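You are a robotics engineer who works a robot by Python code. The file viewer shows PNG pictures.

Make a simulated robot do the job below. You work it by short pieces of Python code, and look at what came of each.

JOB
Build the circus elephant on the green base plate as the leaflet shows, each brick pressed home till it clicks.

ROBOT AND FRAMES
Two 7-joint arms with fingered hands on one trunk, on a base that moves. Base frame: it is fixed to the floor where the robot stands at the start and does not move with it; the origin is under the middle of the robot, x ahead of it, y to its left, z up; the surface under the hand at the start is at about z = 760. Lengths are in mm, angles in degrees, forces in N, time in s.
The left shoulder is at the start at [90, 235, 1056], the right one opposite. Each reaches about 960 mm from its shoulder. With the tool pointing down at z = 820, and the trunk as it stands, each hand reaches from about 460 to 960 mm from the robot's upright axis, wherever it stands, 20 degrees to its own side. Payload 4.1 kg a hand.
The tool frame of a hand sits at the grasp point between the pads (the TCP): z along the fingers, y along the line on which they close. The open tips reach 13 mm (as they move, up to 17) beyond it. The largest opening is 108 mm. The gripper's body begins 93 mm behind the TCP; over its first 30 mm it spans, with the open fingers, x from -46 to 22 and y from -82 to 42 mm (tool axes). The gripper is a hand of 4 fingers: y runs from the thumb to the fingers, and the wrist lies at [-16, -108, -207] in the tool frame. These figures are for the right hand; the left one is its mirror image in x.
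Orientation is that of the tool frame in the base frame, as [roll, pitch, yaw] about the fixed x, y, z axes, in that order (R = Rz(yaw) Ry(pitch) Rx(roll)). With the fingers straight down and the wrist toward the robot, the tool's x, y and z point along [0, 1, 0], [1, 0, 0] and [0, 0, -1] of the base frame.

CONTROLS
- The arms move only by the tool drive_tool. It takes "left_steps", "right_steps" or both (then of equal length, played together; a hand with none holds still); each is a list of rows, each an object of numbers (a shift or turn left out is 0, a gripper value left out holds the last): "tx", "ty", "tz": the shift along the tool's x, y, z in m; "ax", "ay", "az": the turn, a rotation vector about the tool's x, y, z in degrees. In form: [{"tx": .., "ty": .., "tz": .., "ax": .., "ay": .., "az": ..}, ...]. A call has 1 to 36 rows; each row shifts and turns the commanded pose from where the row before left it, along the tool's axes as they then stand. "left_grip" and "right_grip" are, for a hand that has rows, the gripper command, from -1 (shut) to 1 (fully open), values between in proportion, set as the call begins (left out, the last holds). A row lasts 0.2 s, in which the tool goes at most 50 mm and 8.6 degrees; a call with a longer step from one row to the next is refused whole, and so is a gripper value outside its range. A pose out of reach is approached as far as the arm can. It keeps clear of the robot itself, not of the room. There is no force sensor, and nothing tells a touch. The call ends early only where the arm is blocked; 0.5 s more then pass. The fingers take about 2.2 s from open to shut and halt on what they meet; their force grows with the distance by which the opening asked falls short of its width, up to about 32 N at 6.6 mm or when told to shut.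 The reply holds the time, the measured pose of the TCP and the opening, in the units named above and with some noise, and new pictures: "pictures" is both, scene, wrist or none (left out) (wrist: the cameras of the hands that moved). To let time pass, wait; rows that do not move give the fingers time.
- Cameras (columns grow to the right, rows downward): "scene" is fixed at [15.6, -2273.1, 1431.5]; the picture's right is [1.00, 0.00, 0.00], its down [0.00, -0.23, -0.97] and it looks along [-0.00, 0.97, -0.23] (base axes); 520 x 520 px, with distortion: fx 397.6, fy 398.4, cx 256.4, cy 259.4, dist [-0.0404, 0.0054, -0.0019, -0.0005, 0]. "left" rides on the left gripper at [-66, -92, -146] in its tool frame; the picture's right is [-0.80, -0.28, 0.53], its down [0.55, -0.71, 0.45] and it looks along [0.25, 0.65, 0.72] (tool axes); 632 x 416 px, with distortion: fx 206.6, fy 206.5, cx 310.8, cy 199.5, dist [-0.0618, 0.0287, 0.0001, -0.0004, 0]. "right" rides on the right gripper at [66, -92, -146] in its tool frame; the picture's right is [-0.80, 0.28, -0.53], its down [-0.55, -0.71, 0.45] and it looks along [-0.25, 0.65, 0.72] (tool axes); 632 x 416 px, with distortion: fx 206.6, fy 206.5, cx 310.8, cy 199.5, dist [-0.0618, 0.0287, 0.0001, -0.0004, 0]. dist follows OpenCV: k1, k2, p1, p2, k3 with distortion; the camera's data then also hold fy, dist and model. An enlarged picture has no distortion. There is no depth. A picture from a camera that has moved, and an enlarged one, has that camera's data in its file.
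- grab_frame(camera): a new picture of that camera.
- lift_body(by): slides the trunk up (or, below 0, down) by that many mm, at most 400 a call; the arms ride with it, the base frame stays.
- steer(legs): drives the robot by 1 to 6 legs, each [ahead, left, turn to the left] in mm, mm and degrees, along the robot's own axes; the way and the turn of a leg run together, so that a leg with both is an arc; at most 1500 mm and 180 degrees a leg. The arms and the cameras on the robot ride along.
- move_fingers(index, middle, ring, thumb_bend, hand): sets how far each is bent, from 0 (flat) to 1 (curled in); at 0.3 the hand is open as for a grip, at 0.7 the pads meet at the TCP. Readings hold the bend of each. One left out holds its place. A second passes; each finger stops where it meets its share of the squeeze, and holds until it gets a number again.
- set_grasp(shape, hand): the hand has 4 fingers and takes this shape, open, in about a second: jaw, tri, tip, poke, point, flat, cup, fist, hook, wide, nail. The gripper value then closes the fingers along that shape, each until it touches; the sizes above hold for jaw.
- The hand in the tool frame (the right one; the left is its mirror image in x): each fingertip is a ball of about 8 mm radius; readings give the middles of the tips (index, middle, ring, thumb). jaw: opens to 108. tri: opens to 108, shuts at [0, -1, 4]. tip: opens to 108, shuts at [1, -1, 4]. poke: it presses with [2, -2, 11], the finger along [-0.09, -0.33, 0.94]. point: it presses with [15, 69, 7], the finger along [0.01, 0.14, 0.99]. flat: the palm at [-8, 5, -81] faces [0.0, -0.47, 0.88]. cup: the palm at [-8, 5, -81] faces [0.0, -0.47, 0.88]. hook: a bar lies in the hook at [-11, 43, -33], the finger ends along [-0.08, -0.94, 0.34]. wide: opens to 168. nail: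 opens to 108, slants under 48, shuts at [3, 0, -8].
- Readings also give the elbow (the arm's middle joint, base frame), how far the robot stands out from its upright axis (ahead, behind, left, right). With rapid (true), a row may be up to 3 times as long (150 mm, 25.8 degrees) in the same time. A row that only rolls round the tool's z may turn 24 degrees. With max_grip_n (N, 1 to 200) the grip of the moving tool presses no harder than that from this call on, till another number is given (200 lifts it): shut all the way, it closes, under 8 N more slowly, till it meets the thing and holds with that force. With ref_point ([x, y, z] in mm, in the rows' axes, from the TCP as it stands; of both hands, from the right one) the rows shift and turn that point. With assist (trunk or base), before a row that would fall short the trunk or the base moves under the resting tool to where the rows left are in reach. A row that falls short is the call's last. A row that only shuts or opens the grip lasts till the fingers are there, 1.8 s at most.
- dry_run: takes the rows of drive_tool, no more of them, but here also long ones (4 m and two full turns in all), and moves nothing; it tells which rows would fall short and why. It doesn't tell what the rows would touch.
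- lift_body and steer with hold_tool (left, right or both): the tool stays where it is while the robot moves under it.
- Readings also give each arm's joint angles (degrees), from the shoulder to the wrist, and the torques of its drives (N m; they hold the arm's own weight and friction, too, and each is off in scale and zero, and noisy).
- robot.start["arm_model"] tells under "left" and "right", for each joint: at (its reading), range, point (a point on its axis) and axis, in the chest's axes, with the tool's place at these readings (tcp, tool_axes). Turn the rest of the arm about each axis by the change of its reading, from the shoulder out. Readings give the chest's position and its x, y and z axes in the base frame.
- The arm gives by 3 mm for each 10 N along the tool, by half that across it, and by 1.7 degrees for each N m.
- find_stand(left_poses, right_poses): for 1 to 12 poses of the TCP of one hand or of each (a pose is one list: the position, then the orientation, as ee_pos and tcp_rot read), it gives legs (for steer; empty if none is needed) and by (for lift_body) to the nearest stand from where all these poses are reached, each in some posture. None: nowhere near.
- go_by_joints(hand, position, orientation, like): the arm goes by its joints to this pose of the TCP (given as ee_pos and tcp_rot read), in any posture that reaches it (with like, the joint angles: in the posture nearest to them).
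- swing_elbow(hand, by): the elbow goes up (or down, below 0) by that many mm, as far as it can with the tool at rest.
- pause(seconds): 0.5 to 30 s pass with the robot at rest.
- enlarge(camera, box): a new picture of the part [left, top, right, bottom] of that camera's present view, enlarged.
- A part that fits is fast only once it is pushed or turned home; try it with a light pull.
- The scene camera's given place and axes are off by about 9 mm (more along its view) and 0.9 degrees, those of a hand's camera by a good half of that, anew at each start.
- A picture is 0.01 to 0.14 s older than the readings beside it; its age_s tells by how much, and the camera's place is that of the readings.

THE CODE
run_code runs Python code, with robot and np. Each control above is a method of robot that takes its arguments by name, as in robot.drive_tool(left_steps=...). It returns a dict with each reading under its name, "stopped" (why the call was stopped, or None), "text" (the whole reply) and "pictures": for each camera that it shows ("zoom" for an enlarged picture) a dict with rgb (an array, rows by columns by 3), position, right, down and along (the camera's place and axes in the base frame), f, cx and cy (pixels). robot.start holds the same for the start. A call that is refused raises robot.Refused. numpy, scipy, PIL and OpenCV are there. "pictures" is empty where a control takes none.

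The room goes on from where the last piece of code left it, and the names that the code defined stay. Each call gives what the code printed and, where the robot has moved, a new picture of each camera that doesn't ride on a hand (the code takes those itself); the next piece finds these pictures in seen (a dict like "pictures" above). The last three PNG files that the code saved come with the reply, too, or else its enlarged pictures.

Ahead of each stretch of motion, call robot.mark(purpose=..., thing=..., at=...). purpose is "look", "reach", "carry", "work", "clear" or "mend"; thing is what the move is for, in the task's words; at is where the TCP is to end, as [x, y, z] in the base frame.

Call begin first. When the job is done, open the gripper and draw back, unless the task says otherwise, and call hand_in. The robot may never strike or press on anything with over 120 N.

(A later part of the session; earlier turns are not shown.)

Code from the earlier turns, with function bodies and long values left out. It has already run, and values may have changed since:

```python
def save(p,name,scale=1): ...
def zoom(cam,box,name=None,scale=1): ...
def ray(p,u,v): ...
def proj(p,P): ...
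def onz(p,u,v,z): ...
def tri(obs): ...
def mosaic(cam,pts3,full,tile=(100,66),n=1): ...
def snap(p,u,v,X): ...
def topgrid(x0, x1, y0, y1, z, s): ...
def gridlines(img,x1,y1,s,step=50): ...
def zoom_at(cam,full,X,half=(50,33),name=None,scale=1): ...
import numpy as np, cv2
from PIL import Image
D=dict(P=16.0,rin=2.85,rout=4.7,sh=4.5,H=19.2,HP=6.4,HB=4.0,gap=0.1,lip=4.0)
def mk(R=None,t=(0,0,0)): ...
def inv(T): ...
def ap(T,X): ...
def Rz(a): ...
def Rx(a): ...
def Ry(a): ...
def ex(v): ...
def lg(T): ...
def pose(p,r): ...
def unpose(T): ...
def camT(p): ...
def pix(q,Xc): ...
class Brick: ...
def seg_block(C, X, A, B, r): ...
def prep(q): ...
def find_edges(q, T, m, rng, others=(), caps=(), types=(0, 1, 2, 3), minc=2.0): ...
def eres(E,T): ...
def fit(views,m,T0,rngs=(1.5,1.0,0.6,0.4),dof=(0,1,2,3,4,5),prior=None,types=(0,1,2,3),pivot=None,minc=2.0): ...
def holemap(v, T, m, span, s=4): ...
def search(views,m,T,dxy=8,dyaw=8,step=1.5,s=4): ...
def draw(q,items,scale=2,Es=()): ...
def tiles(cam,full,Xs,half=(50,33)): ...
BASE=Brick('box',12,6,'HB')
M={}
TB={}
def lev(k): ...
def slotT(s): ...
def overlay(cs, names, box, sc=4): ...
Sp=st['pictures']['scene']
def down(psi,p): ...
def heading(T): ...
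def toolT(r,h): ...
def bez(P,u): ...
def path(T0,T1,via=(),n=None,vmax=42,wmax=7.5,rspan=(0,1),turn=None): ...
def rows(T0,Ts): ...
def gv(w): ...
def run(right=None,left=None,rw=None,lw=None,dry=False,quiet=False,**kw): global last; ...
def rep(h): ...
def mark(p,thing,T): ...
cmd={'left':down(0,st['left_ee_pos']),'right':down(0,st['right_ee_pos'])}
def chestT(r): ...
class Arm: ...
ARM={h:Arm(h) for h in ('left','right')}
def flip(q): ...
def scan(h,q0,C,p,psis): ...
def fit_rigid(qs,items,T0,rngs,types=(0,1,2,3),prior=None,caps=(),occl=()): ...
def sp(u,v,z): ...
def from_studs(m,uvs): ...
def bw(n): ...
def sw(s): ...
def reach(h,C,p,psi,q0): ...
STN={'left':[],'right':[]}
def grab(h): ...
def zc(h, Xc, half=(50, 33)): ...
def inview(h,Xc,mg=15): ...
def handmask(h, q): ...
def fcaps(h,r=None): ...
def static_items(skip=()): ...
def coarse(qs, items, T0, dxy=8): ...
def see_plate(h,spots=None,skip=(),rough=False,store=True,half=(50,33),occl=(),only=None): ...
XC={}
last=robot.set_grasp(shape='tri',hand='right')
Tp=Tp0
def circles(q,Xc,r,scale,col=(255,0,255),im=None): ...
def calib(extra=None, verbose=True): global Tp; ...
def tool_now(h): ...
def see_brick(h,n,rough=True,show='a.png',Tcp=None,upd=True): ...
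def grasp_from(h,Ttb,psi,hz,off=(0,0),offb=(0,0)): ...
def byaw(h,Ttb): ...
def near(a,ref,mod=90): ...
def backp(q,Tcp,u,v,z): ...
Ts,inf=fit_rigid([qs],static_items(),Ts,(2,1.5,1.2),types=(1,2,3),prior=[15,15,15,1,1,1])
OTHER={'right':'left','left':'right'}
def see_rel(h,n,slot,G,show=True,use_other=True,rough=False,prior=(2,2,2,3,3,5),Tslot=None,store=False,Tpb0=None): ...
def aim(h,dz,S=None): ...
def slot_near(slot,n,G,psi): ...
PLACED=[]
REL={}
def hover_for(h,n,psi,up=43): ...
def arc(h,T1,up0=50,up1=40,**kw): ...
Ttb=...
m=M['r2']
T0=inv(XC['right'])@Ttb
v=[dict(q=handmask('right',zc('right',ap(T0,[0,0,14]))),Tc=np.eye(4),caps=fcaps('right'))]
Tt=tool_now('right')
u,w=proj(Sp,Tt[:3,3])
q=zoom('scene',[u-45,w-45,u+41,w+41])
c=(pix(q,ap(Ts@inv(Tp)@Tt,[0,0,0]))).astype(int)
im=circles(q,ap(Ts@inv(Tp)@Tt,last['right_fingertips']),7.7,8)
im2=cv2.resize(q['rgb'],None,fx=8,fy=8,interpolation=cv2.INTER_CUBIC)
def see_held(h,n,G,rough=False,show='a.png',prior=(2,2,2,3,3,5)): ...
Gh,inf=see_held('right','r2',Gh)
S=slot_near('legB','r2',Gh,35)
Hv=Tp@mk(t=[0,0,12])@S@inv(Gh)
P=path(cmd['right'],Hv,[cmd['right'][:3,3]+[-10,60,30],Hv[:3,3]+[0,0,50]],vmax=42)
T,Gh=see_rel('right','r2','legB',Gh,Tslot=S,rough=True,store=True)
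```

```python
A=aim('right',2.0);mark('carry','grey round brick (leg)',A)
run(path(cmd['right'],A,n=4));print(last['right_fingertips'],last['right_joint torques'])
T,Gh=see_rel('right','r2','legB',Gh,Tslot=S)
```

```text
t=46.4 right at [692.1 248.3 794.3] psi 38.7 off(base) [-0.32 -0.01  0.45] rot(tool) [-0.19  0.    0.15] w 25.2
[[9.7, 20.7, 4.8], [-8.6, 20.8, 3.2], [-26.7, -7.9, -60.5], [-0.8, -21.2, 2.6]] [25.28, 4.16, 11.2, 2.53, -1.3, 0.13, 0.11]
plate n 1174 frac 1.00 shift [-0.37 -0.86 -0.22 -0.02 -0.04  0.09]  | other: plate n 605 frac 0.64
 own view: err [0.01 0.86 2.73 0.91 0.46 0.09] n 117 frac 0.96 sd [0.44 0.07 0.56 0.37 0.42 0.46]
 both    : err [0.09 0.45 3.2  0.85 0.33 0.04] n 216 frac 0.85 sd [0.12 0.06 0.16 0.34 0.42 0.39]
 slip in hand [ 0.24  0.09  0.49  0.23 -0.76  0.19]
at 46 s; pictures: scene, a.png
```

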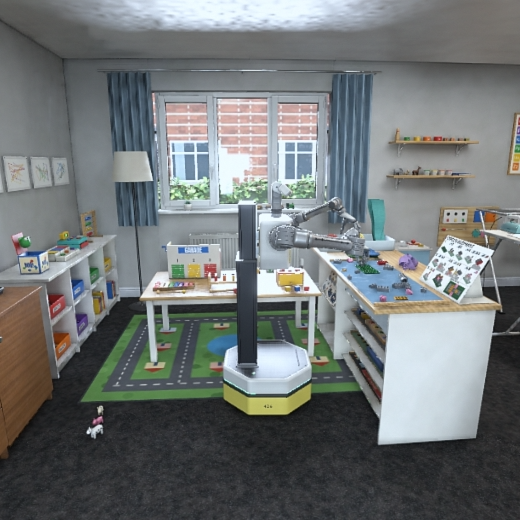

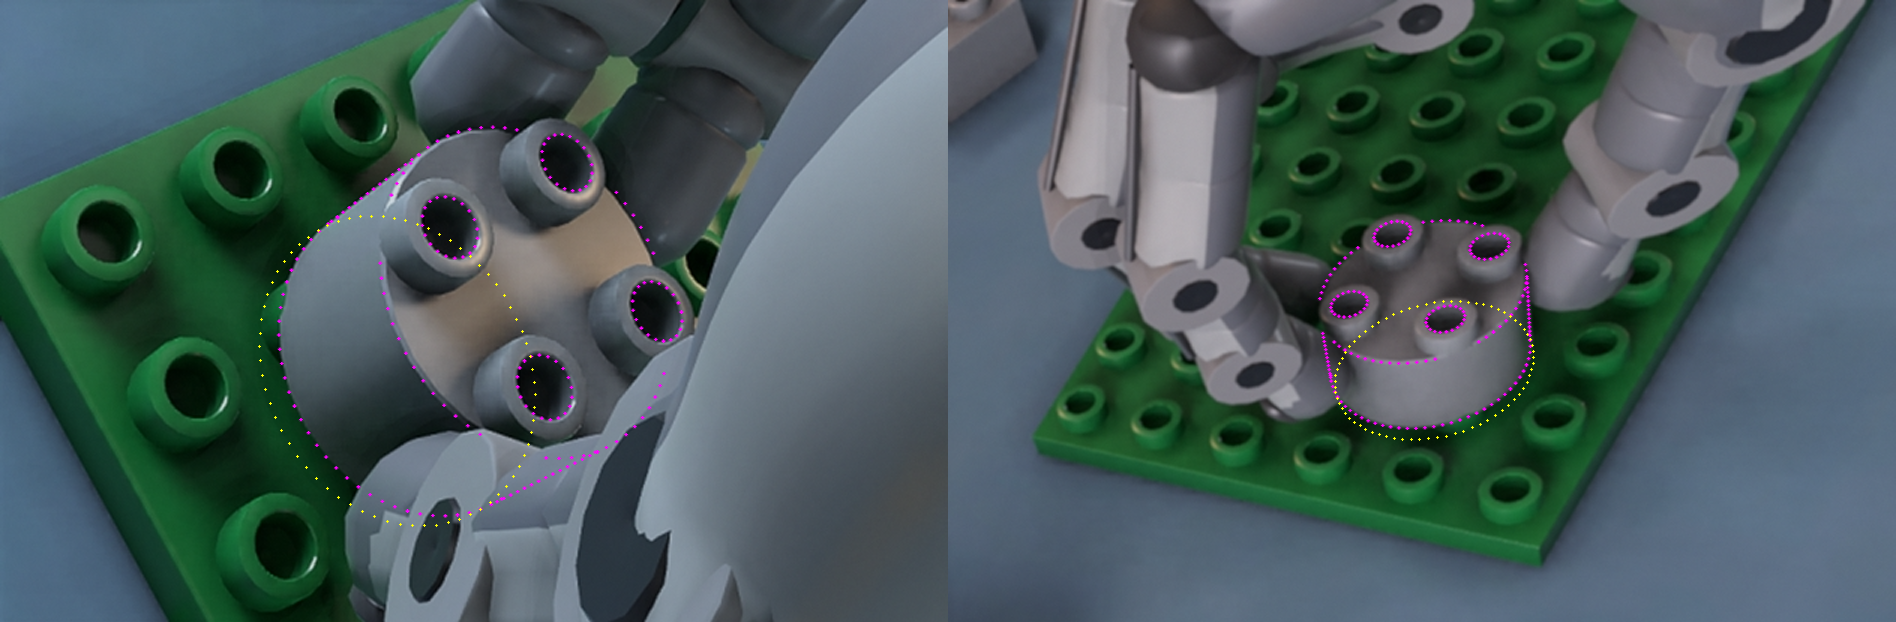

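```python
A=mk(t=Tp[:3,:3]@[-0.0,-0.3,-5.0])@cmd['right'];mark('work','grey round brick (leg): press home',A)
run(path(cmd['right'],A,n=4));print(last['right_fingertips'],last['right_joint torques'])
T,Gh=see_rel('right','r2','legB',Gh,Tslot=S,Tpb0=mk(t=[0,0,1.5])@S,rough=True)
```

```text
t=47.6 right at [691.7 248.4 790. ] psi 38.7 off(base) [-0.42  0.12  1.15] rot(tool) [-0.09  0.    0.15] w 25.7
[[9.7, 20.7, 4.8], [-8.6, 20.8, 3.2], [-26.7, -7.9, -60.5], [-0.8, -21.2, 2.6]] [25.24, 4.77, 11.35, 2.89, -1.31, 0.07, 0.06]
plate n 1062 frac 0.99 shift [-0.07  0.21  0.39 -0.03 -0.06  0.03]  | other: plate n 532 frac 0.59
 own view: err [-0.04  1.25  2.2   0.78  0.5   0.15] n 111 frac 0.93 sd [0.46 0.09 0.57 0.38 0.42 0.51]
 both    : err [0.09 0.5  3.1  0.8  0.34 0.22] n 222 frac 0.87 sd [0.12 0.06 0.16 0.32 0.45 0.42]
 slip in hand [ 0.44 -0.15  4.7   0.    0.04  0.16]
at 48 s; pictures: scene, a.png
```

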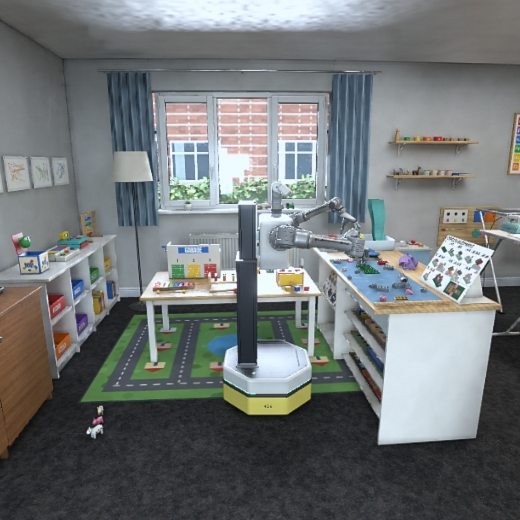

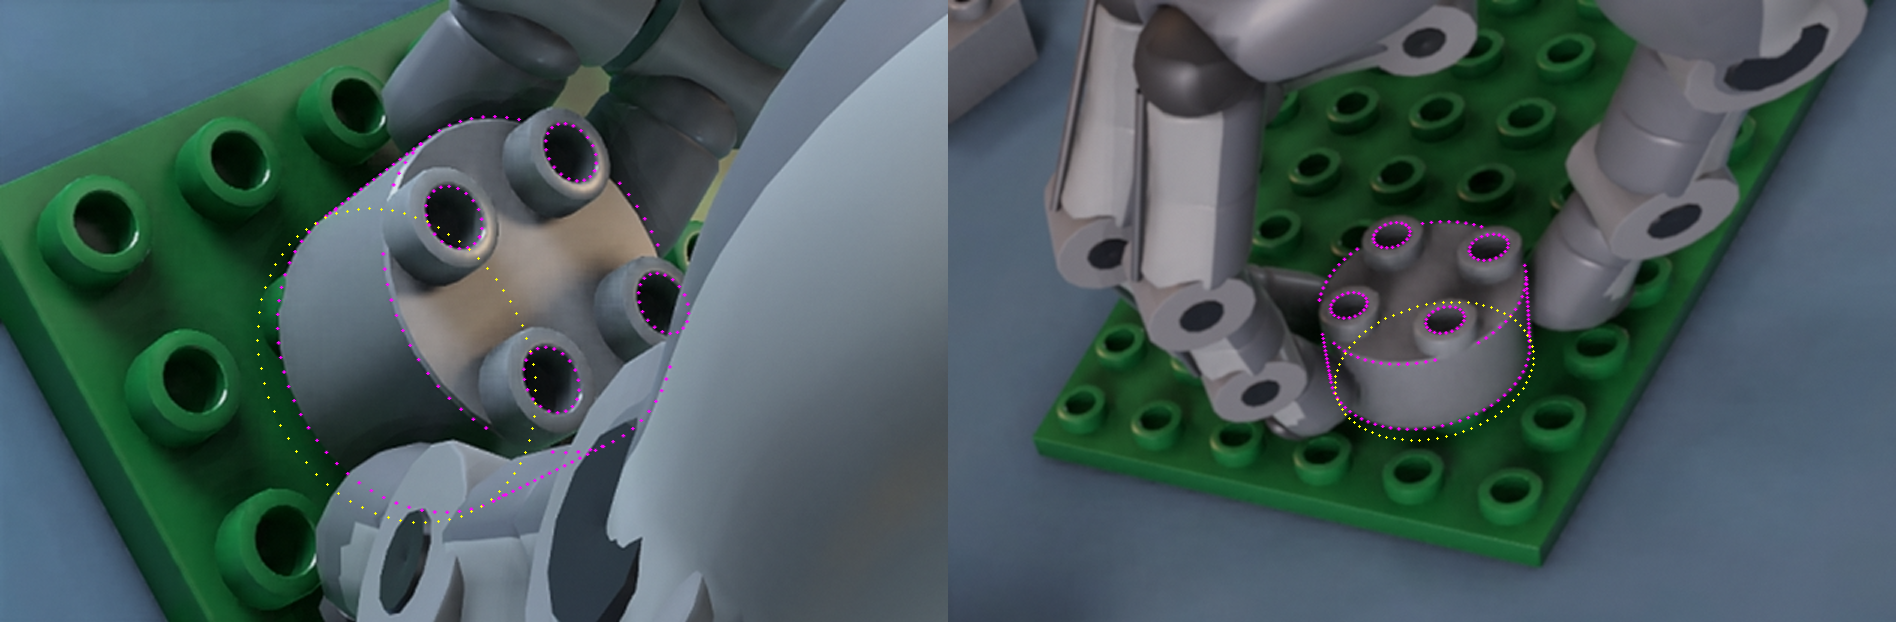

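```python
print(unpose(Gh))
A=mk(t=[0,0,5.0])@cmd['right'];mark('work','grey round brick (leg): firmer grip to press',A)
run([cmd['right']]*2+path(cmd['right'],A,n=2),rw=33,max_grip_n=200);print(last['right_fingertips'])
run([cmd['right']],rw=20);print(last['right_fingertips'],last['right_joint torques'])
T,Gh=see_rel('right','r2','legB',Gh,Tslot=S,Tpb0=T,rough=True);print(unpose(Gh))
```

```text
[  1.53   2.08  14.01 179.22  -2.64 123.07]
t=49.4 right at [692.2 249.1 793.9] psi 38.7 off(base) [0.08 0.82 0.05] rot(tool) [-0.09  0.    0.15] w 31.5
[[10.3, 23.8, 5.8], [-9.0, 24.0, 3.5], [-26.9, -6.6, -59.9], [-2.2, -23.8, 3.2]]
t=50.7 right at [692.  249.4 794. ] psi 38.7 off(base) [-0.12  1.12  0.15] rot(tool) [-0.09  0.    0.15] w 22.2
[[9.9, 14.2, 3.0], [-10.0, 18.6, 3.6], [-26.9, -6.8, -64.5], [0.0, -15.0, 2.3]] [26.05, 6.14, 11.86, 2.05, -1.56, -0.05, 0.0]
plate n 285 frac 0.24 shift [-0.3   0.42 -0.58  0.13 -0.2   0.97]  | other: plate n 84 frac 0.09
 own view: err [-0.22  3.08  3.36  0.5   0.11 -7.08] n 6 frac 0.13 sd [1.18 0.49 1.6  2.07 1.97 3.78]
 both    : err [-0.06  3.24  2.76  0.04 -0.14 -8.21] n 17 frac 0.14 sd [0.44 0.21 0.63 1.58 1.5  1.71]
 slip in hand [ 4.33 -3.17 -5.78 -0.67  0.52 -7.5 ]
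[ -3.4    3.71  19.93 178.17  -2.99 130.58]
at 51 s; pictures: scene, a.png
```

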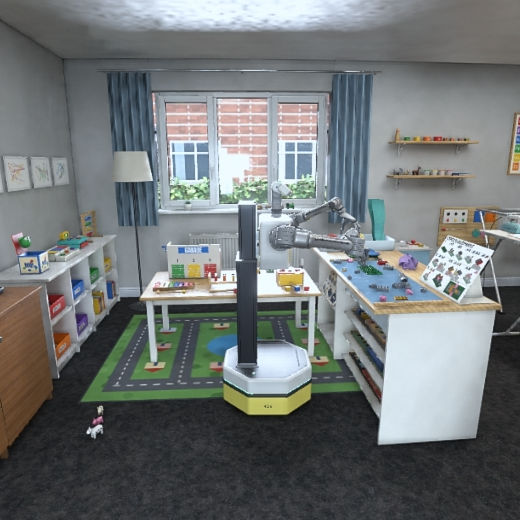

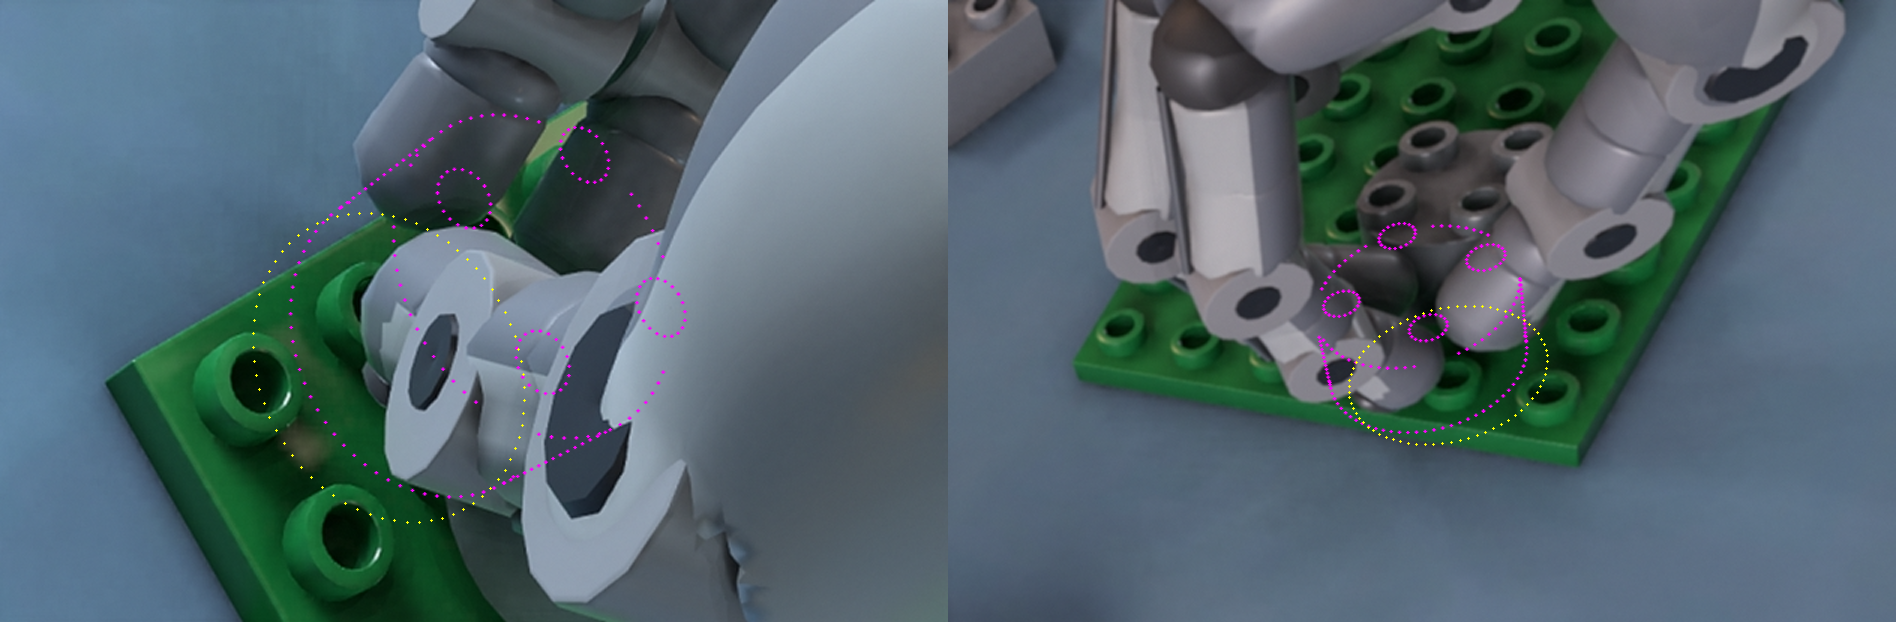

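```python
save(grab('right'),'a.png',2);grab('left');zoom('left',[370,70,520,200],'b.png',2);zoom('scene',[325,225,411,311],'c.png',2);
```

```text
at 51 s; pictures: a.png, b.png, c.png
```

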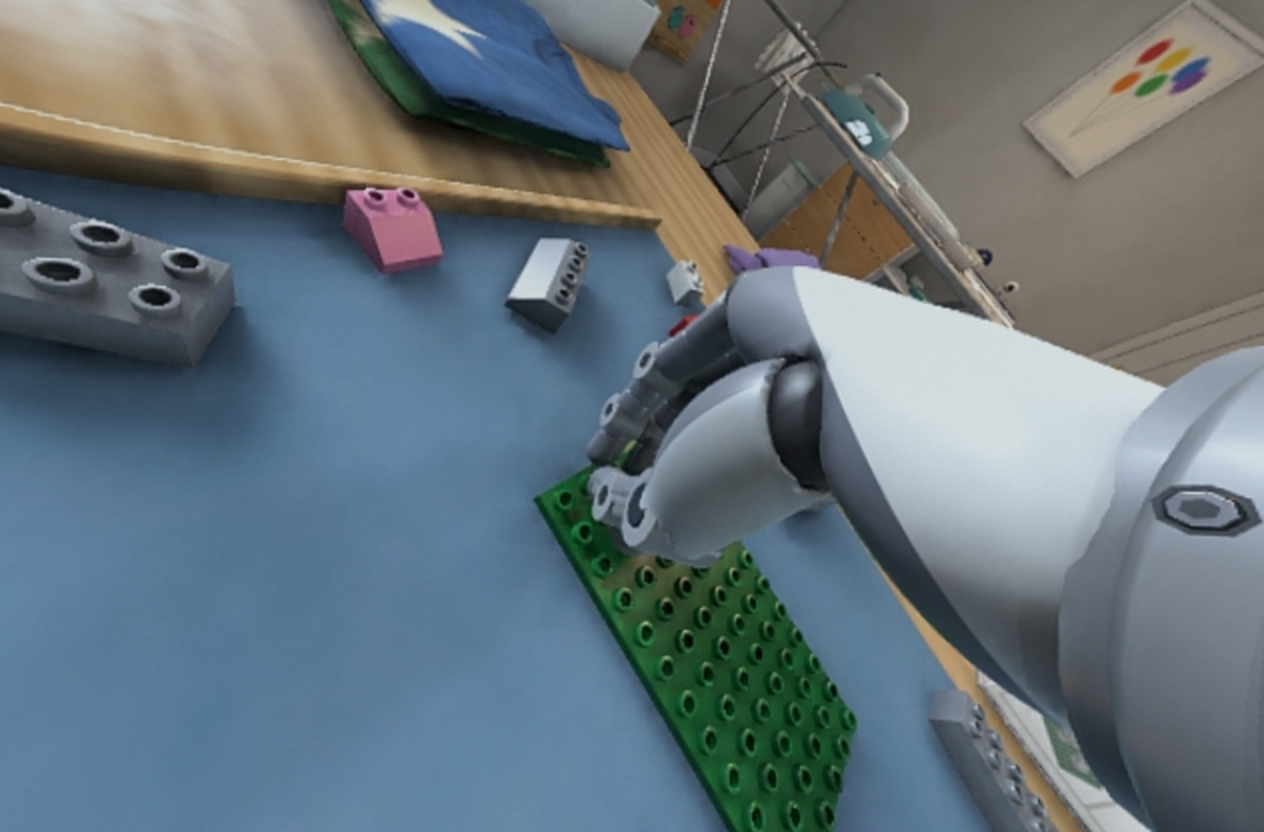

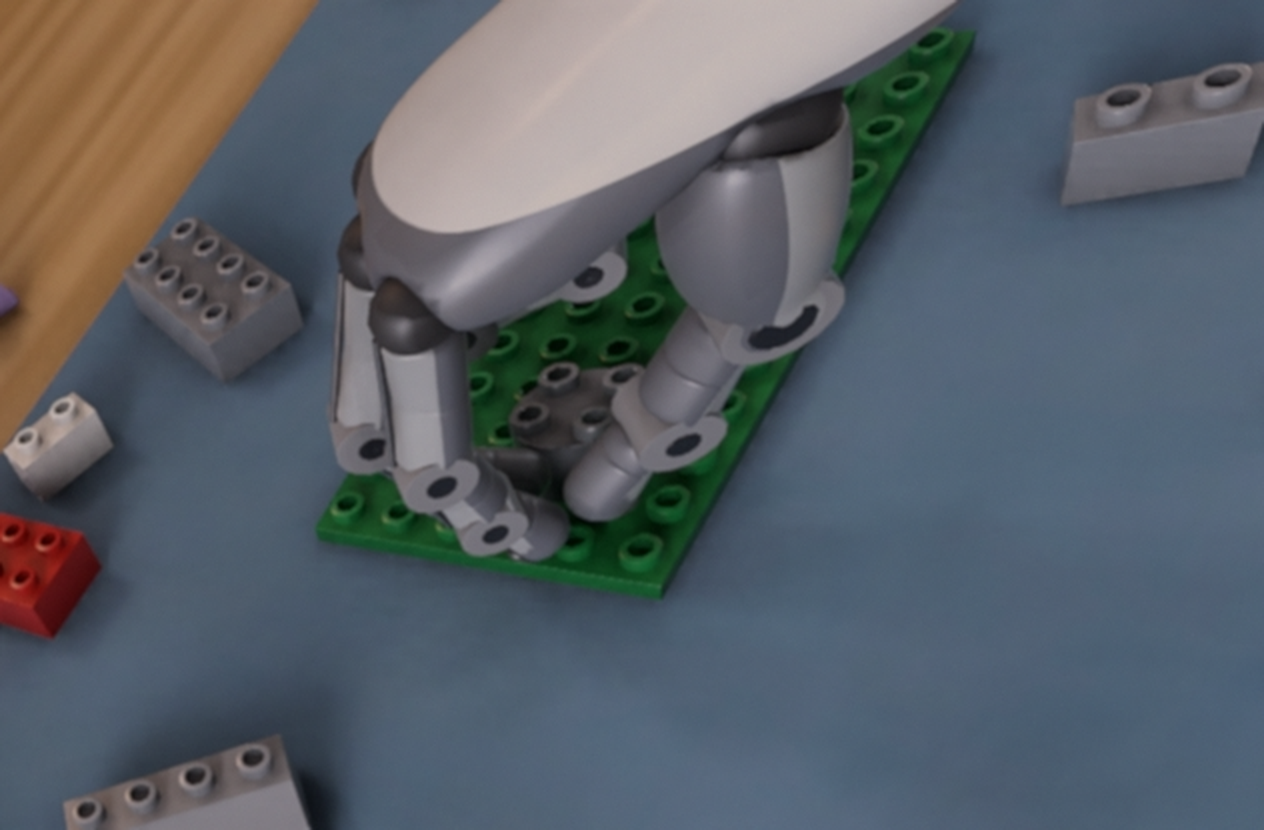

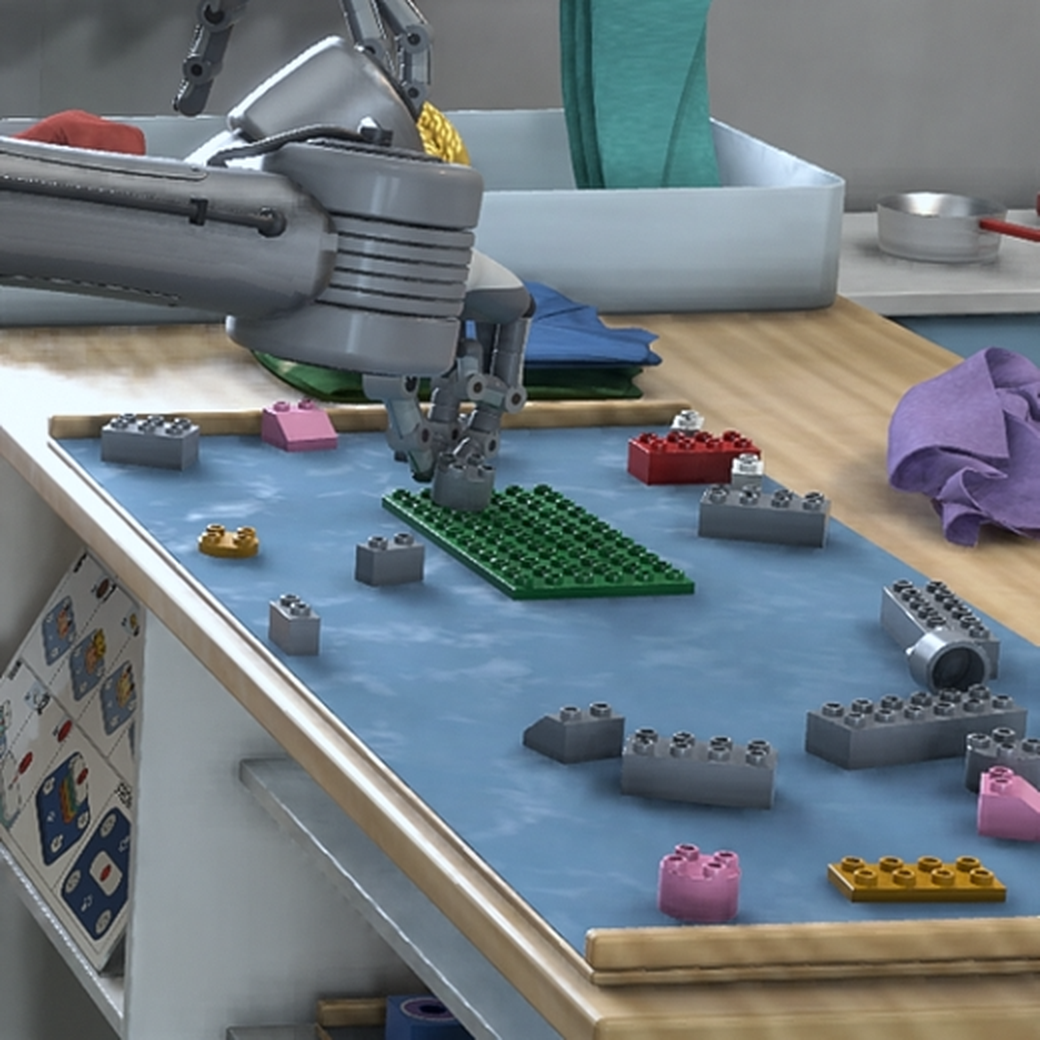

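```python
def move_plate(Dl):
    """the plate has moved by Dl (in its own old frame)"""
    global Tp,Ts
    Tp=Tp@Dl;Ts=Ts@Dl
    for n in TB:
        if n not in PLACED: TB[n]=inv(Dl)@TB[n]
    for h in STN:
        for s in STN[h]: s['Tcp']=s['Tcp']@Dl
    print('plate moved',lg(Dl),'; from its start',(Tp[:3,3]-PSTART[:3,3])[:2],'%.1f deg'%(unpose(Tp)[5]-unpose(PSTART)[5]))
def flat(T): u=unpose(T);return mk(Rz(u[5]),[u[0],u[1],0])
TB.pop('r2');o=calib();PSTART=Tp.copy()
def world_cam(h,names):
    # camera against loose bricks
    grab(h);T0=inv(tool_now(h)@XC[h])@Tp;it=[(M[n],TB[n]) for n in names if n in TB and n not in PLACED and inview(h,ap(T0@TB[n],[0,0,20]))]
    qs=[handmask(h,zc(h,ap(T0@T_,[0,0,20]))) for m,T_ in it]
    T,inf=fit_rigid(qs,it,T0,(2.5,1.5,1,.6),types=(0,),prior=[2,2,2,.2,.2,.3],caps=fcaps(h));print('world',h,inf['n'],'%.2f'%inf['frac'],lg(inv(T0)@T));return T
Tw=world_cam('left',['g12a','g24b','red','w1','s24','g23','yr'])
qz=zoom('left',[370,70,520,200])
A_=backp(qz,Tw,318/2,528/2,D['HB']);B_=backp(qz,Tw,662/2,588/2,D['HB']);C_=backp(qz,Tw,975/2,33/2,D['HB']);print(A_,B_,C_)
d=C_-B_;Dl=mk(Rz(np.degrees(np.arctan2(d[1],d[0]))),(A_+C_)/2-[0,0,D['HB']])
qs=[zc('left',ap(Tw@Dl,s)) for s in ([-60,0,10],[60,-30,10])]
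T,inf=fit_rigid(qs,[(BASE,np.eye(4))],coarse(qs,[(BASE,np.eye(4))],Tw@Dl,4),(2,1.2,.7,.5),types=(0,),prior=[4,4,.5,.1,.1,2]);print(inf['n'],inf['frac'],unpose(inv(Tw)@T))
move_plate(flat(inv(Tw)@T))
Tl=T
T,qs_,inf=see_plate('right',spots=[[-70,-20,10],[0,0,10],[60,0,10]],only=[],store=True)
v=[dict(q=zc('left',ap(Tl@S,[0,0,15])),Tc=Tl)];Tb,inf=fit(v,M['r2'],mk(t=[0,0,3])@S,(1.5,1,.6),prior=[.5,.5,2,1,1,1]);print(unpose(inv(S)@Tb),inf['n'])
Image.fromarray(draw(v[0]['q'],[(M['r2'],Tl@Tb,(255,0,255)),(BASE,Tl,(255,255,0))])).save('a.png')
```

```text
plate [716.27 189.33 767.2    0.     0.06 -84.72] sd [0.88 0.9  3.26 0.09] rms 0.5786746851203333 left-right [ 0.1  -0.06 -0.23]
right [  62.54  -87.3  -142.39] [-0.32  0.27  0.09] sd [2.01 1.54 2.42 0.08 0.07 0.08]
left [ -65.16  -95.26 -150.25] [ 0.29 -0.25 -0.3 ] sd [1.92 1.87 2.57 0.11 0.11 0.12]
world left 873 0.81 [ 0.39  0.32 -1.3   0.04  0.09  0.07]
[-74.13  52.27   5.8 ] [-73.18 -42.45   5.8 ] [117.52 -39.05   5.8 ]
360 0.22058823529411764 [22.16  7.35  0.19  0.   -0.02  0.97]
plate moved [22.16  7.35  0.    0.    0.    0.97] ; from its start [  9.36 -21.39] 1.0 deg
right plate: n 671 rms 0.38 frac 0.95 vs predicted [-1.39 -0.62 -0.   -0.13  0.02 -0.01] sd [0.12 0.14 0.17 0.08 0.08 0.04]
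[ 0.04  0.02  2.83 -0.06  0.    0.04] 27
at 51 s; pictures: a.png
```

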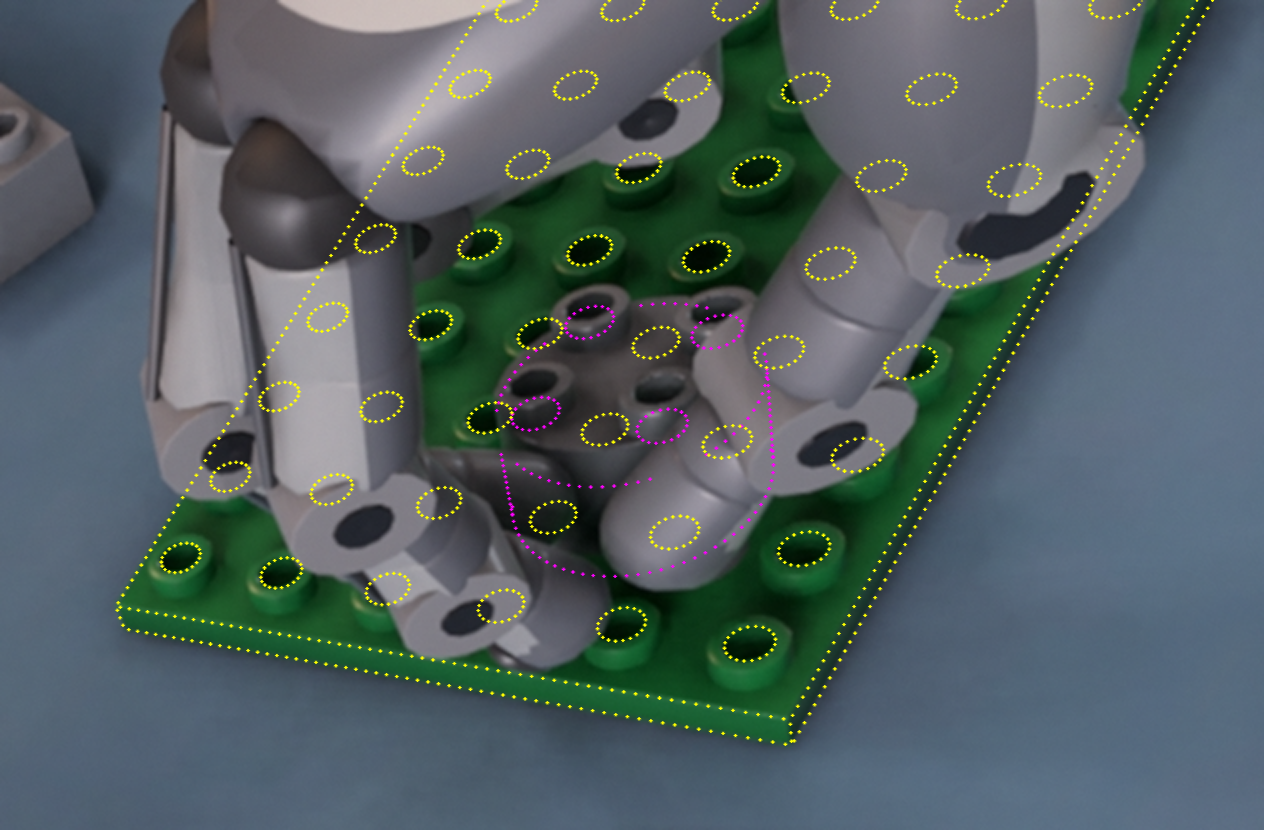

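```python
A=mk(t=[0,0,26])@cmd['right'];mark('mend','grey round brick (leg)',A)
run([cmd['right']]*2+path(cmd['right'],A,n=4),rw=40)
T,qs_,inf=see_plate('right',spots=[[-70,-20,10],[0,0,10],[60,0,10]],only=[],store=False)
q=zc('right',ap(T@S,[0,0,15]));ql=zc('left',ap(Tl@S,[0,0,15]))
Image.fromarray(np.hstack([draw(q,[(M['r2'],T@mk(t=[0,0,3])@S,(255,0,255))],1.5),draw(ql,[(M['r2'],Tl@mk(t=[0,0,3])@S,(255,0,255))],1.5)])).save('a.png')
```

```text
t=53.3 right at [691.7 248.4 818.3] psi 38.7 off(base) [-0.42  0.12 -1.55] rot(tool) [-0.09  0.    0.15] w 37.8
right plate: n 811 rms 0.43 frac 0.92 vs predicted [ 0.56 -0.6   0.17 -0.13 -0.1  -0.03] sd [0.08 0.1  0.14 0.09 0.07 0.04]
at 53 s; pictures: scene, a.png
```

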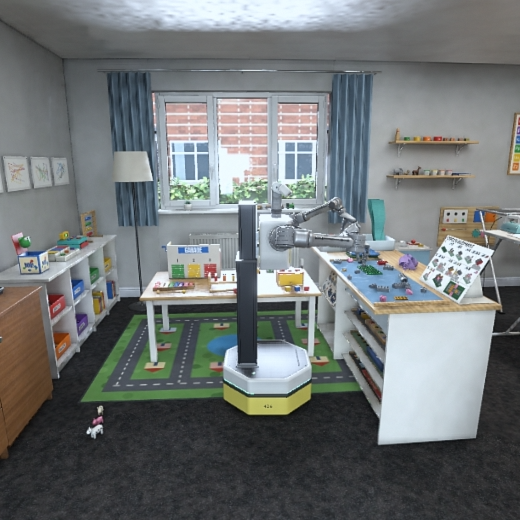

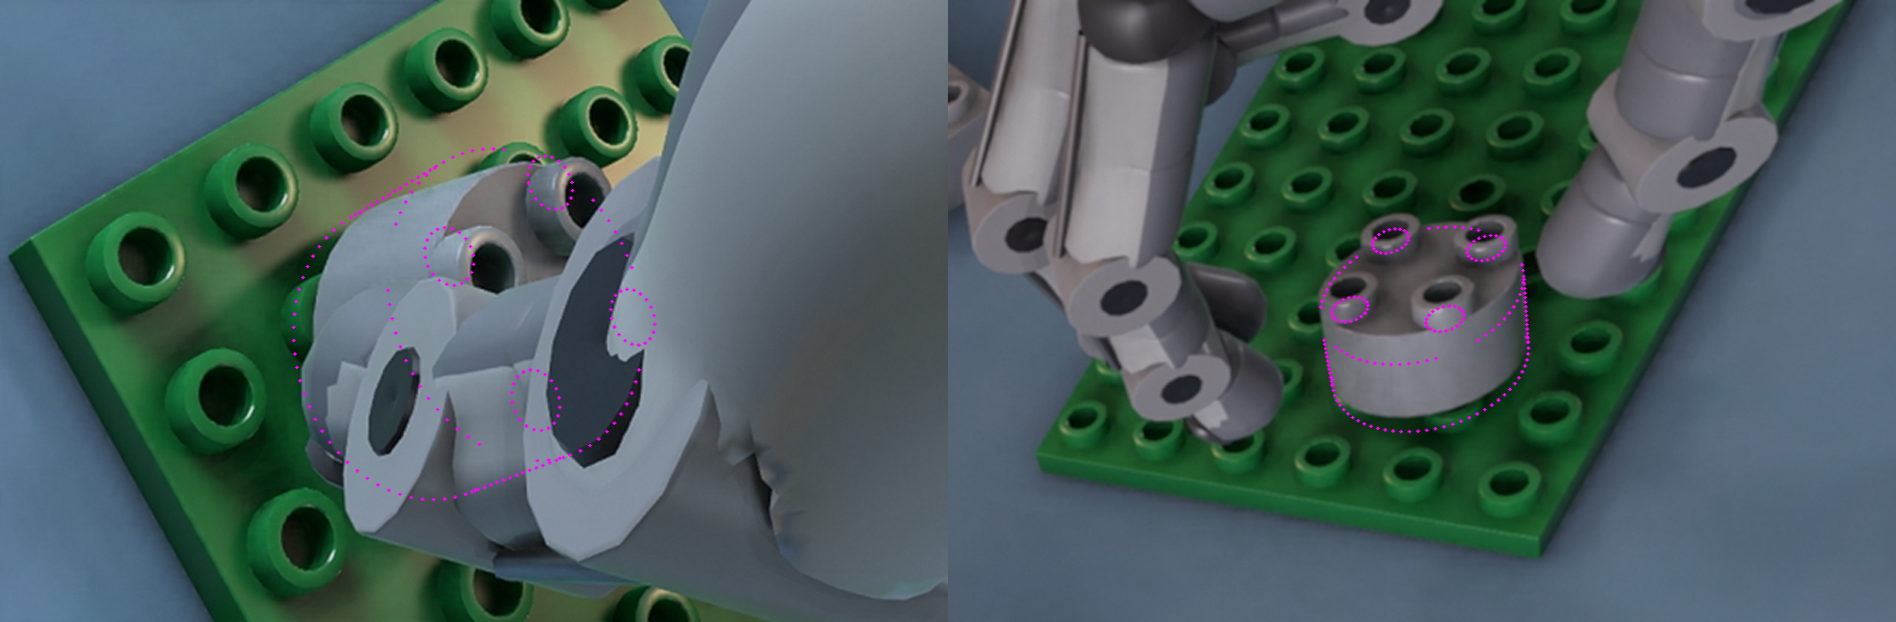

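```python
Tr=T;vs=[dict(q=handmask('right',q),Tc=Tr,caps=fcaps('right')),dict(q=ql,Tc=Tl)]
best=None
for ay in (8,12):
  for dx in (0,1.5):
    T0=mk(t=S[:3,3])@mk(Ry(ay),[dx,0,3.2])@mk(S[:3,:3])
    Tb,inf=fit(vs,M['r2'],T0,(2,1.5,1,.6,.4),prior=[3,3,3,6,6,5]);print(unpose(mk(t=-S[:3,3])@Tb@mk(S[:3,:3].T)),inf['n'],inf['frac'])
    if best is None or inf['n']>best[0]: best=(inf['n'],Tb)
Tb=best[1]
Image.fromarray(np.hstack([draw(v['q'],[(M['r2'],v['Tc']@Tb,(255,0,255))],1.5) for v in vs])).save('a.png')
```

```text
[ 0.11  0.24  4.01 -3.47  8.32 -0.24] 221 0.8565891472868217
[ 0.12  0.25  4.   -3.45  8.32 -0.25] 221 0.8565891472868217
[ 0.1   0.24  3.99 -3.48  8.38 -0.25] 223 0.8643410852713178
[-0.26  0.35  4.36  0.94 13.18 -0.22] 65 0.25096525096525096
at 53 s; pictures: a.png
```

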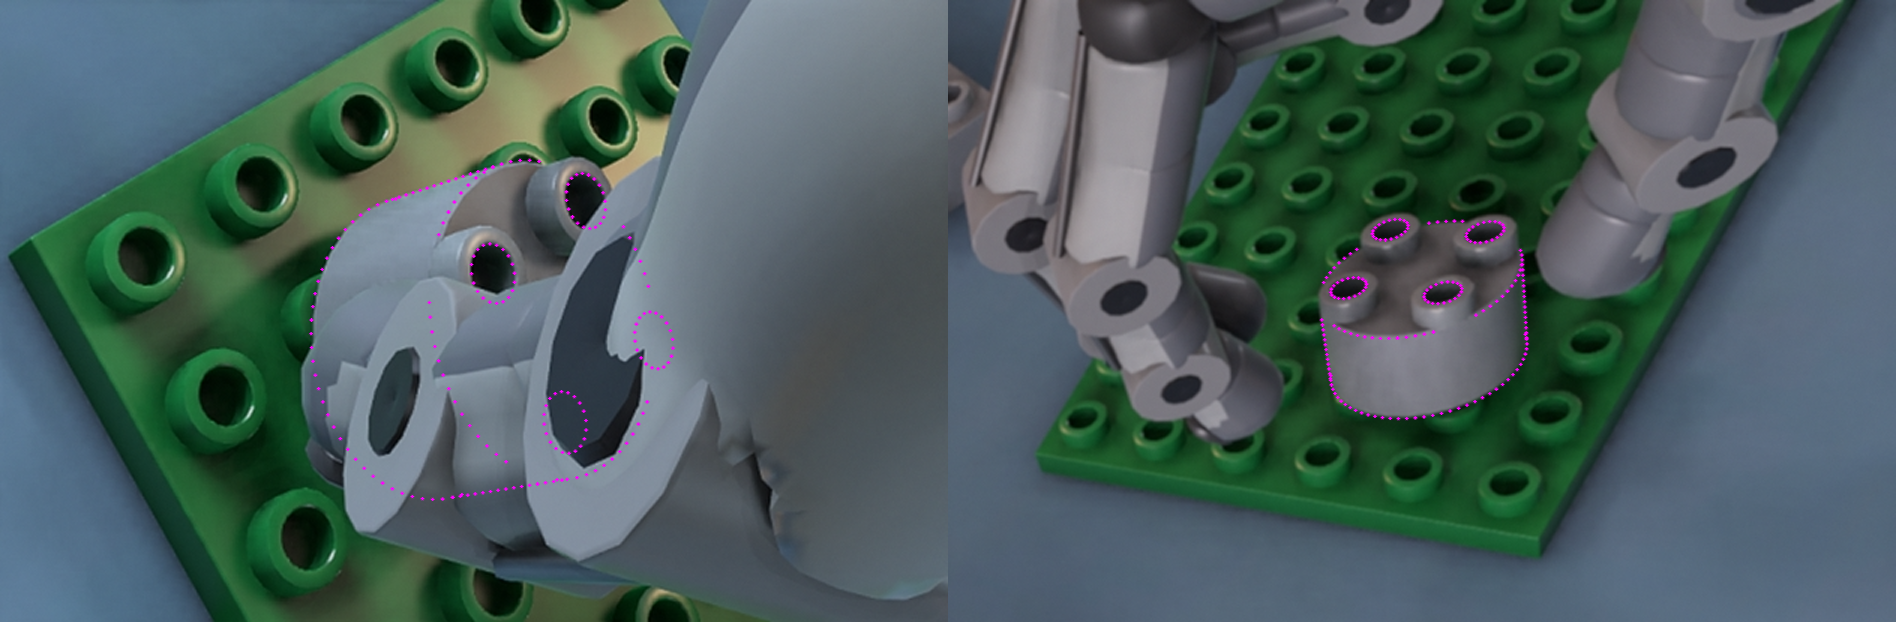

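```python
def plate_cmd(h,Tcp):
    """the plate's pose in the frame of my commands, from this hand's camera"""
    return cmd[h]@XC[h]@Tcp
def over(Pc,xy,z,dpsi=0):
    # tool straight down over plate point xy at height z over the mat; dpsi from the plate's y axis
    return down(unpose(Pc)[5]+90+dpsi,ap(Pc,[xy[0],xy[1],z]))
Pc=plate_cmd('right',Tr);ztop=lev(1)+D['sh']
A=over(Pc,(-64,-16.5),ztop+10.5+10);mark('work','grey round brick (leg): press home',A)
run(path(cmd['right'],A,n=7),rw=6);print(last['right_fingertips'],last['right_joint torques'])
def side(h,name='b.png',k=7,w=60):
    Tt=tool_now(h);u,v=proj(Sp,Tt[:3,3]);q=zoom('scene',[u-45,v-45,u+41,v+41]);c=(pix(q,ap(Ts@inv(Tp)@Tt,[0,0,0]))).astype(int)
    Image.fromarray(cv2.resize(q['rgb'][c[1]-w:c[1]+w,c[0]-int(1.5*w):c[0]+int(1.5*w)],None,fx=k,fy=k,interpolation=cv2.INTER_CUBIC)).save(name)
def peek(h,Spose,n,name='a.png',dz=0):
    ims=[]
    for c in (h,OTHER[h]):
        grab(c);T0=inv(tool_now(c)@XC[c])@Tp
        if inview(c,ap(T0@Spose,[0,0,15])): ims.append(cv2.resize(zc(c,ap(T0@Spose,[0,0,15]))['rgb'],None,fx=1.5,fy=1.5,interpolation=cv2.INTER_CUBIC))
    Image.fromarray(np.hstack(ims)).save(name)
peek('right',S,'r2');side('right')
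```

```text
t=55.2 right at [701.5 229.8 818.3] psi 6.3 off(base) [-0.91 -1.82  1.18] rot(tool) [-0.2   0.3   0.05] w 5.8
[[8.2, 7.5, 2.1], [-10.2, 7.1, 1.4], [-27.0, -8.0, -62.1], [2.2, -5.3, 1.9]] [26.83, 5.06, 11.07, 2.24, -1.85, 0.03, 0.08]
at 55 s; pictures: scene, a.png, b.png
```

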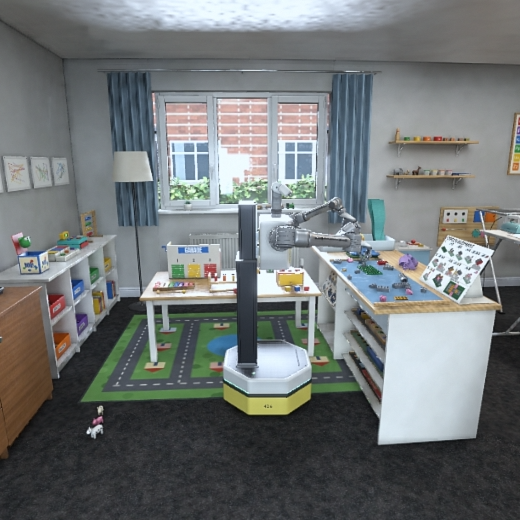

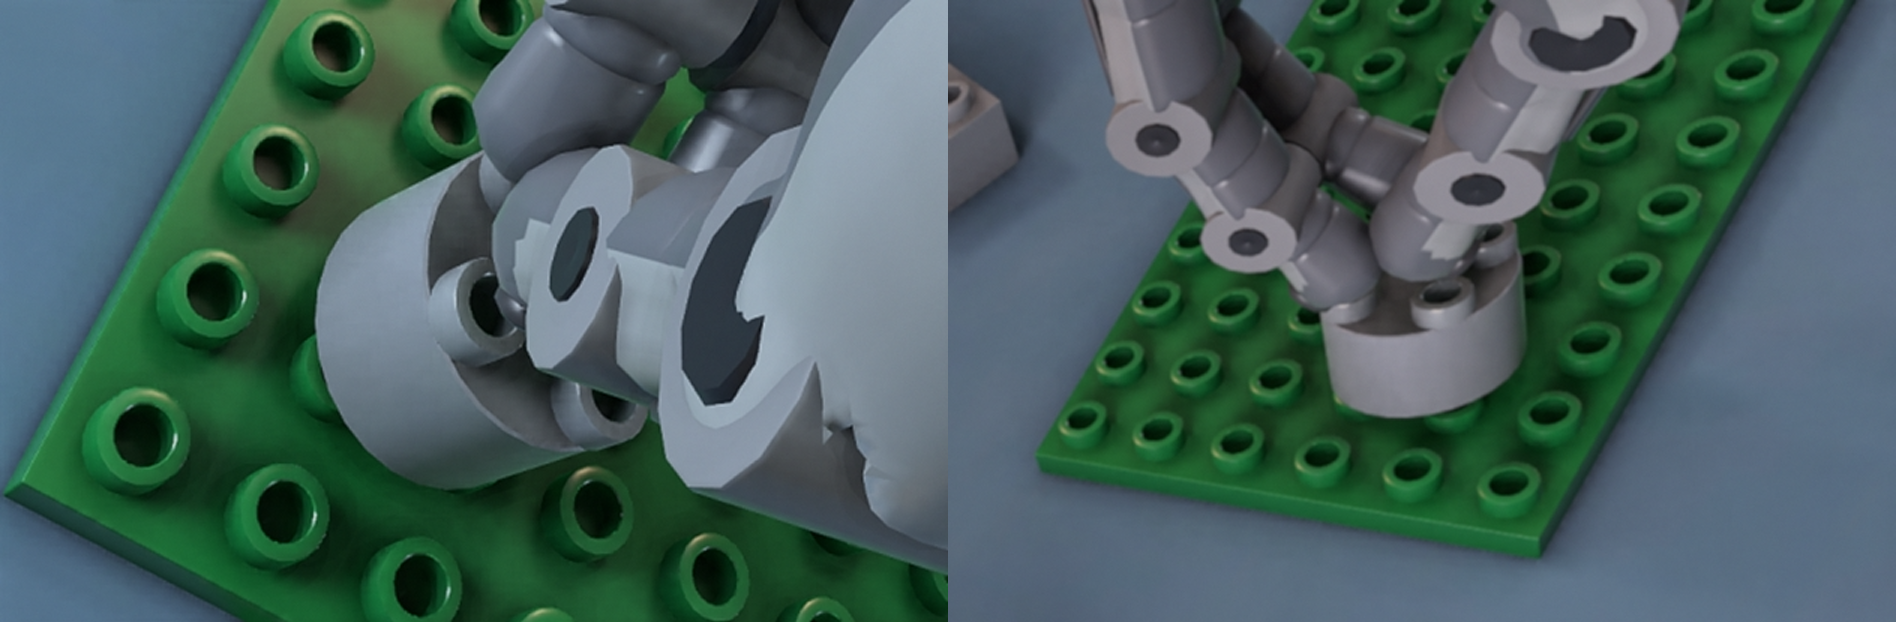

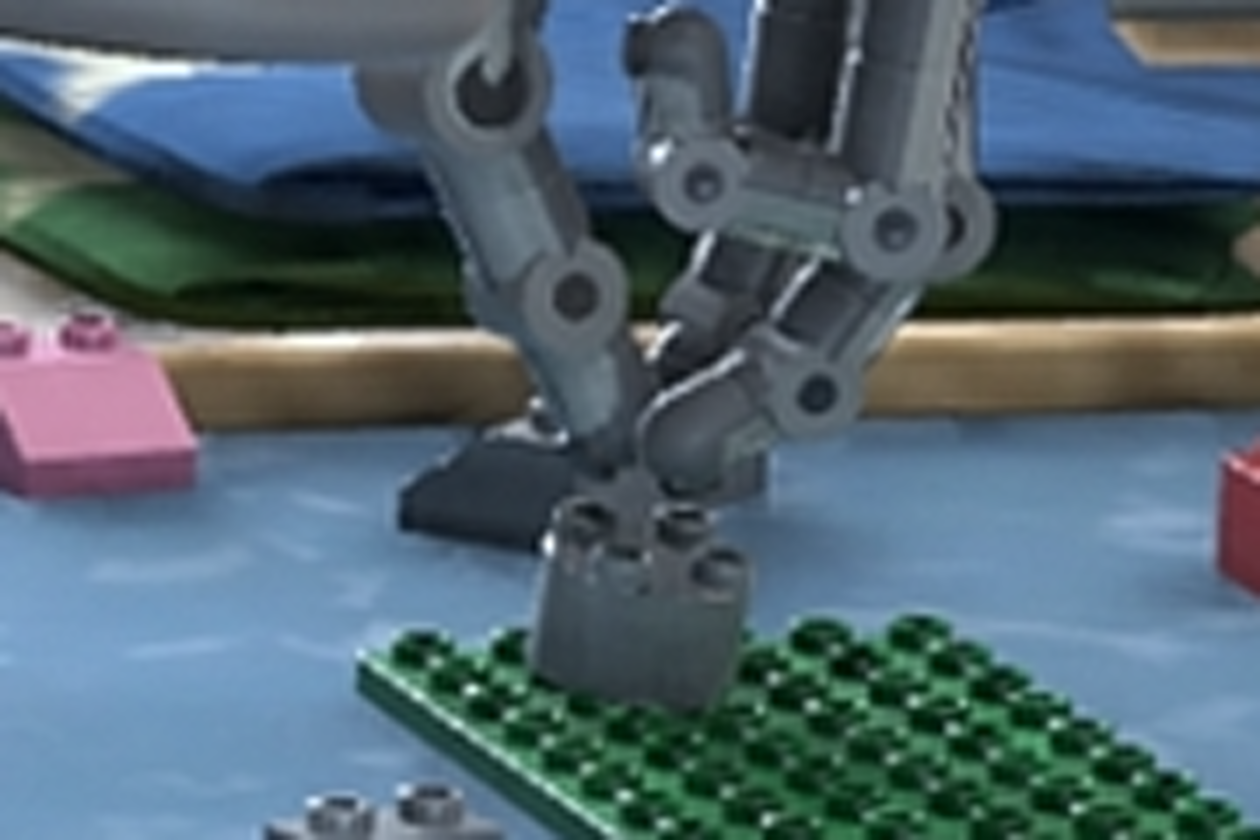

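```python
def force(h,r,r0):
    # vertical force at the TCP from the change in joint torques
    q=np.array(r[h+'_joint angles']);T,P,A=ARM[h].fk(q,chestT(r));J=np.cross(A,T[:3,3]-P)/1e3
    dt=np.array(r[h+'_joint torques'])-np.array(r0[h+'_joint torques']);w=1/np.array([1,1,.7,.7,.25,.2,.1])
    return np.linalg.lstsq(J*w[:,None],dt*w,rcond=None)[0]
r0=last;A=mk(t=[0,0,-15.5])@cmd['right'];mark('work','grey round brick (leg): press home',A)
run(path(cmd['right'],A,n=6));print(last['right_fingertips'],last['right_joint torques'],'F',force('right',last,r0))
def see_seat(h,n,S,T0=None,show='a.png',prior=(1,1,3,4,4,2),cams=None):
    """brick n on the build, from the cameras that see it"""
    m=M[n];items=[(BASE,np.eye(4))]+[(M[k],TB[k]) for k in PLACED if k!=n];T0=S if T0 is None else T0;vs=[];c=S[:3,3];caps=fcaps(h);Th=None
    for cam in (cams or (h,OTHER[h])):
        grab(cam);Tc0=inv(tool_now(cam)@XC[cam])@Tp
        if not inview(cam,ap(Tc0@S,[0,0,10])): continue
        own=cam==h
        qs=[handmask(cam,zc(cam,ap(Tc0,s),(75,49) if own else (50,33))) for s in ([-60,0,10],[0,0,10],[60,0,10]) if inview(cam,ap(Tc0,s),-20)]
        X=np.eye(4) if own else Tc0@inv(Th if Th is not None else inv(tool_now(h)@XC[h])@Tp);cp=[(ap(X,A),ap(X,B),r) for A,B,r in caps]
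        Tc,inf=fit_rigid(qs,items,coarse(qs,items,Tc0,5),(2,1.2,.7,.4),types=(0,),prior=[4,4,4,.4,.4,1],caps=cp,occl=[(m,Tc0@T0)])
        print(' ',cam,'plate n %d frac %.2f'%(inf['n'],inf['frac']),'shift',lg(inv(Tc0)@Tc))
        if own: Th=Tc;REL['Tc']=Tc
        if inf['n']<60: continue
        for s in ([[0,0,m.h*.6]] if m.nx<=2 or not own else [[-m.a*.5,0,m.h*.6],[m.a*.5,0,m.h*.6]]):
            vs.append(dict(q=handmask(cam,zc(cam,ap(Tc@S,s))),Tc=Tc,caps=cp,others=[(mm,Tc@T_) for mm,T_ in items[1:]]))
    best=None
    for dz in (0,1.5,3):
        T,inf=fit(vs,m,mk(t=[0,0,dz])@T0,(1.5,1,.6,.4),prior=prior)
        if best is None or inf['n']>best[1]['n']: best=(T,inf)
    T,inf=best;print(n,'seat err',unpose(mk(t=-c)@T@mk(S[:3,:3].T)),'n',inf['n'],'frac %.2f'%inf['frac'],'sd',inf['sd'])
    if show:
        ims=[draw(v['q'],[(m,v['Tc']@T,(255,0,255))],1.5) for v in vs]
        if len(ims)==3: ims.append(np.zeros_like(ims[0]))
        Image.fromarray(np.hstack(ims) if len(ims)<3 else np.vstack([np.hstack(ims[:2]),np.hstack(ims[2:])])).save(show)
    REL['vs']=vs;return T
Tb=see_seat('right','r2',S);side('right')
```

```text
t=56.7 right at [703.2 232.8 807.8] psi 6.4 off(base) [0.79 1.18 6.18] rot(tool) [-0.5   0.3  -0.05] w 7.2
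[[9.7, 9.4, 4.1], [-9.9, 9.2, 3.2], [-27.0, -7.3, -59.6], [0.0, -11.9, 3.3]] [19.73, 3.99, 7.24, 2.19, 0.48, -0.55, -0.05] F [ -2.04  -2.1  -11.49]
  right plate n 659 frac 0.99 shift [-0.92  0.19 -0.56  0.04 -0.01 -0.07]
  left plate n 669 frac 0.69 shift [-0.44  0.26 -0.89  0.06  0.16  0.09]
r2 seat err [ 0.08  0.01  1.64 -0.19  3.58 -0.01] n 90 frac 0.87 sd [0.39 0.32 0.51 0.88 1.41 2.  ]
at 57 s; pictures: scene, a.png, b.png
```

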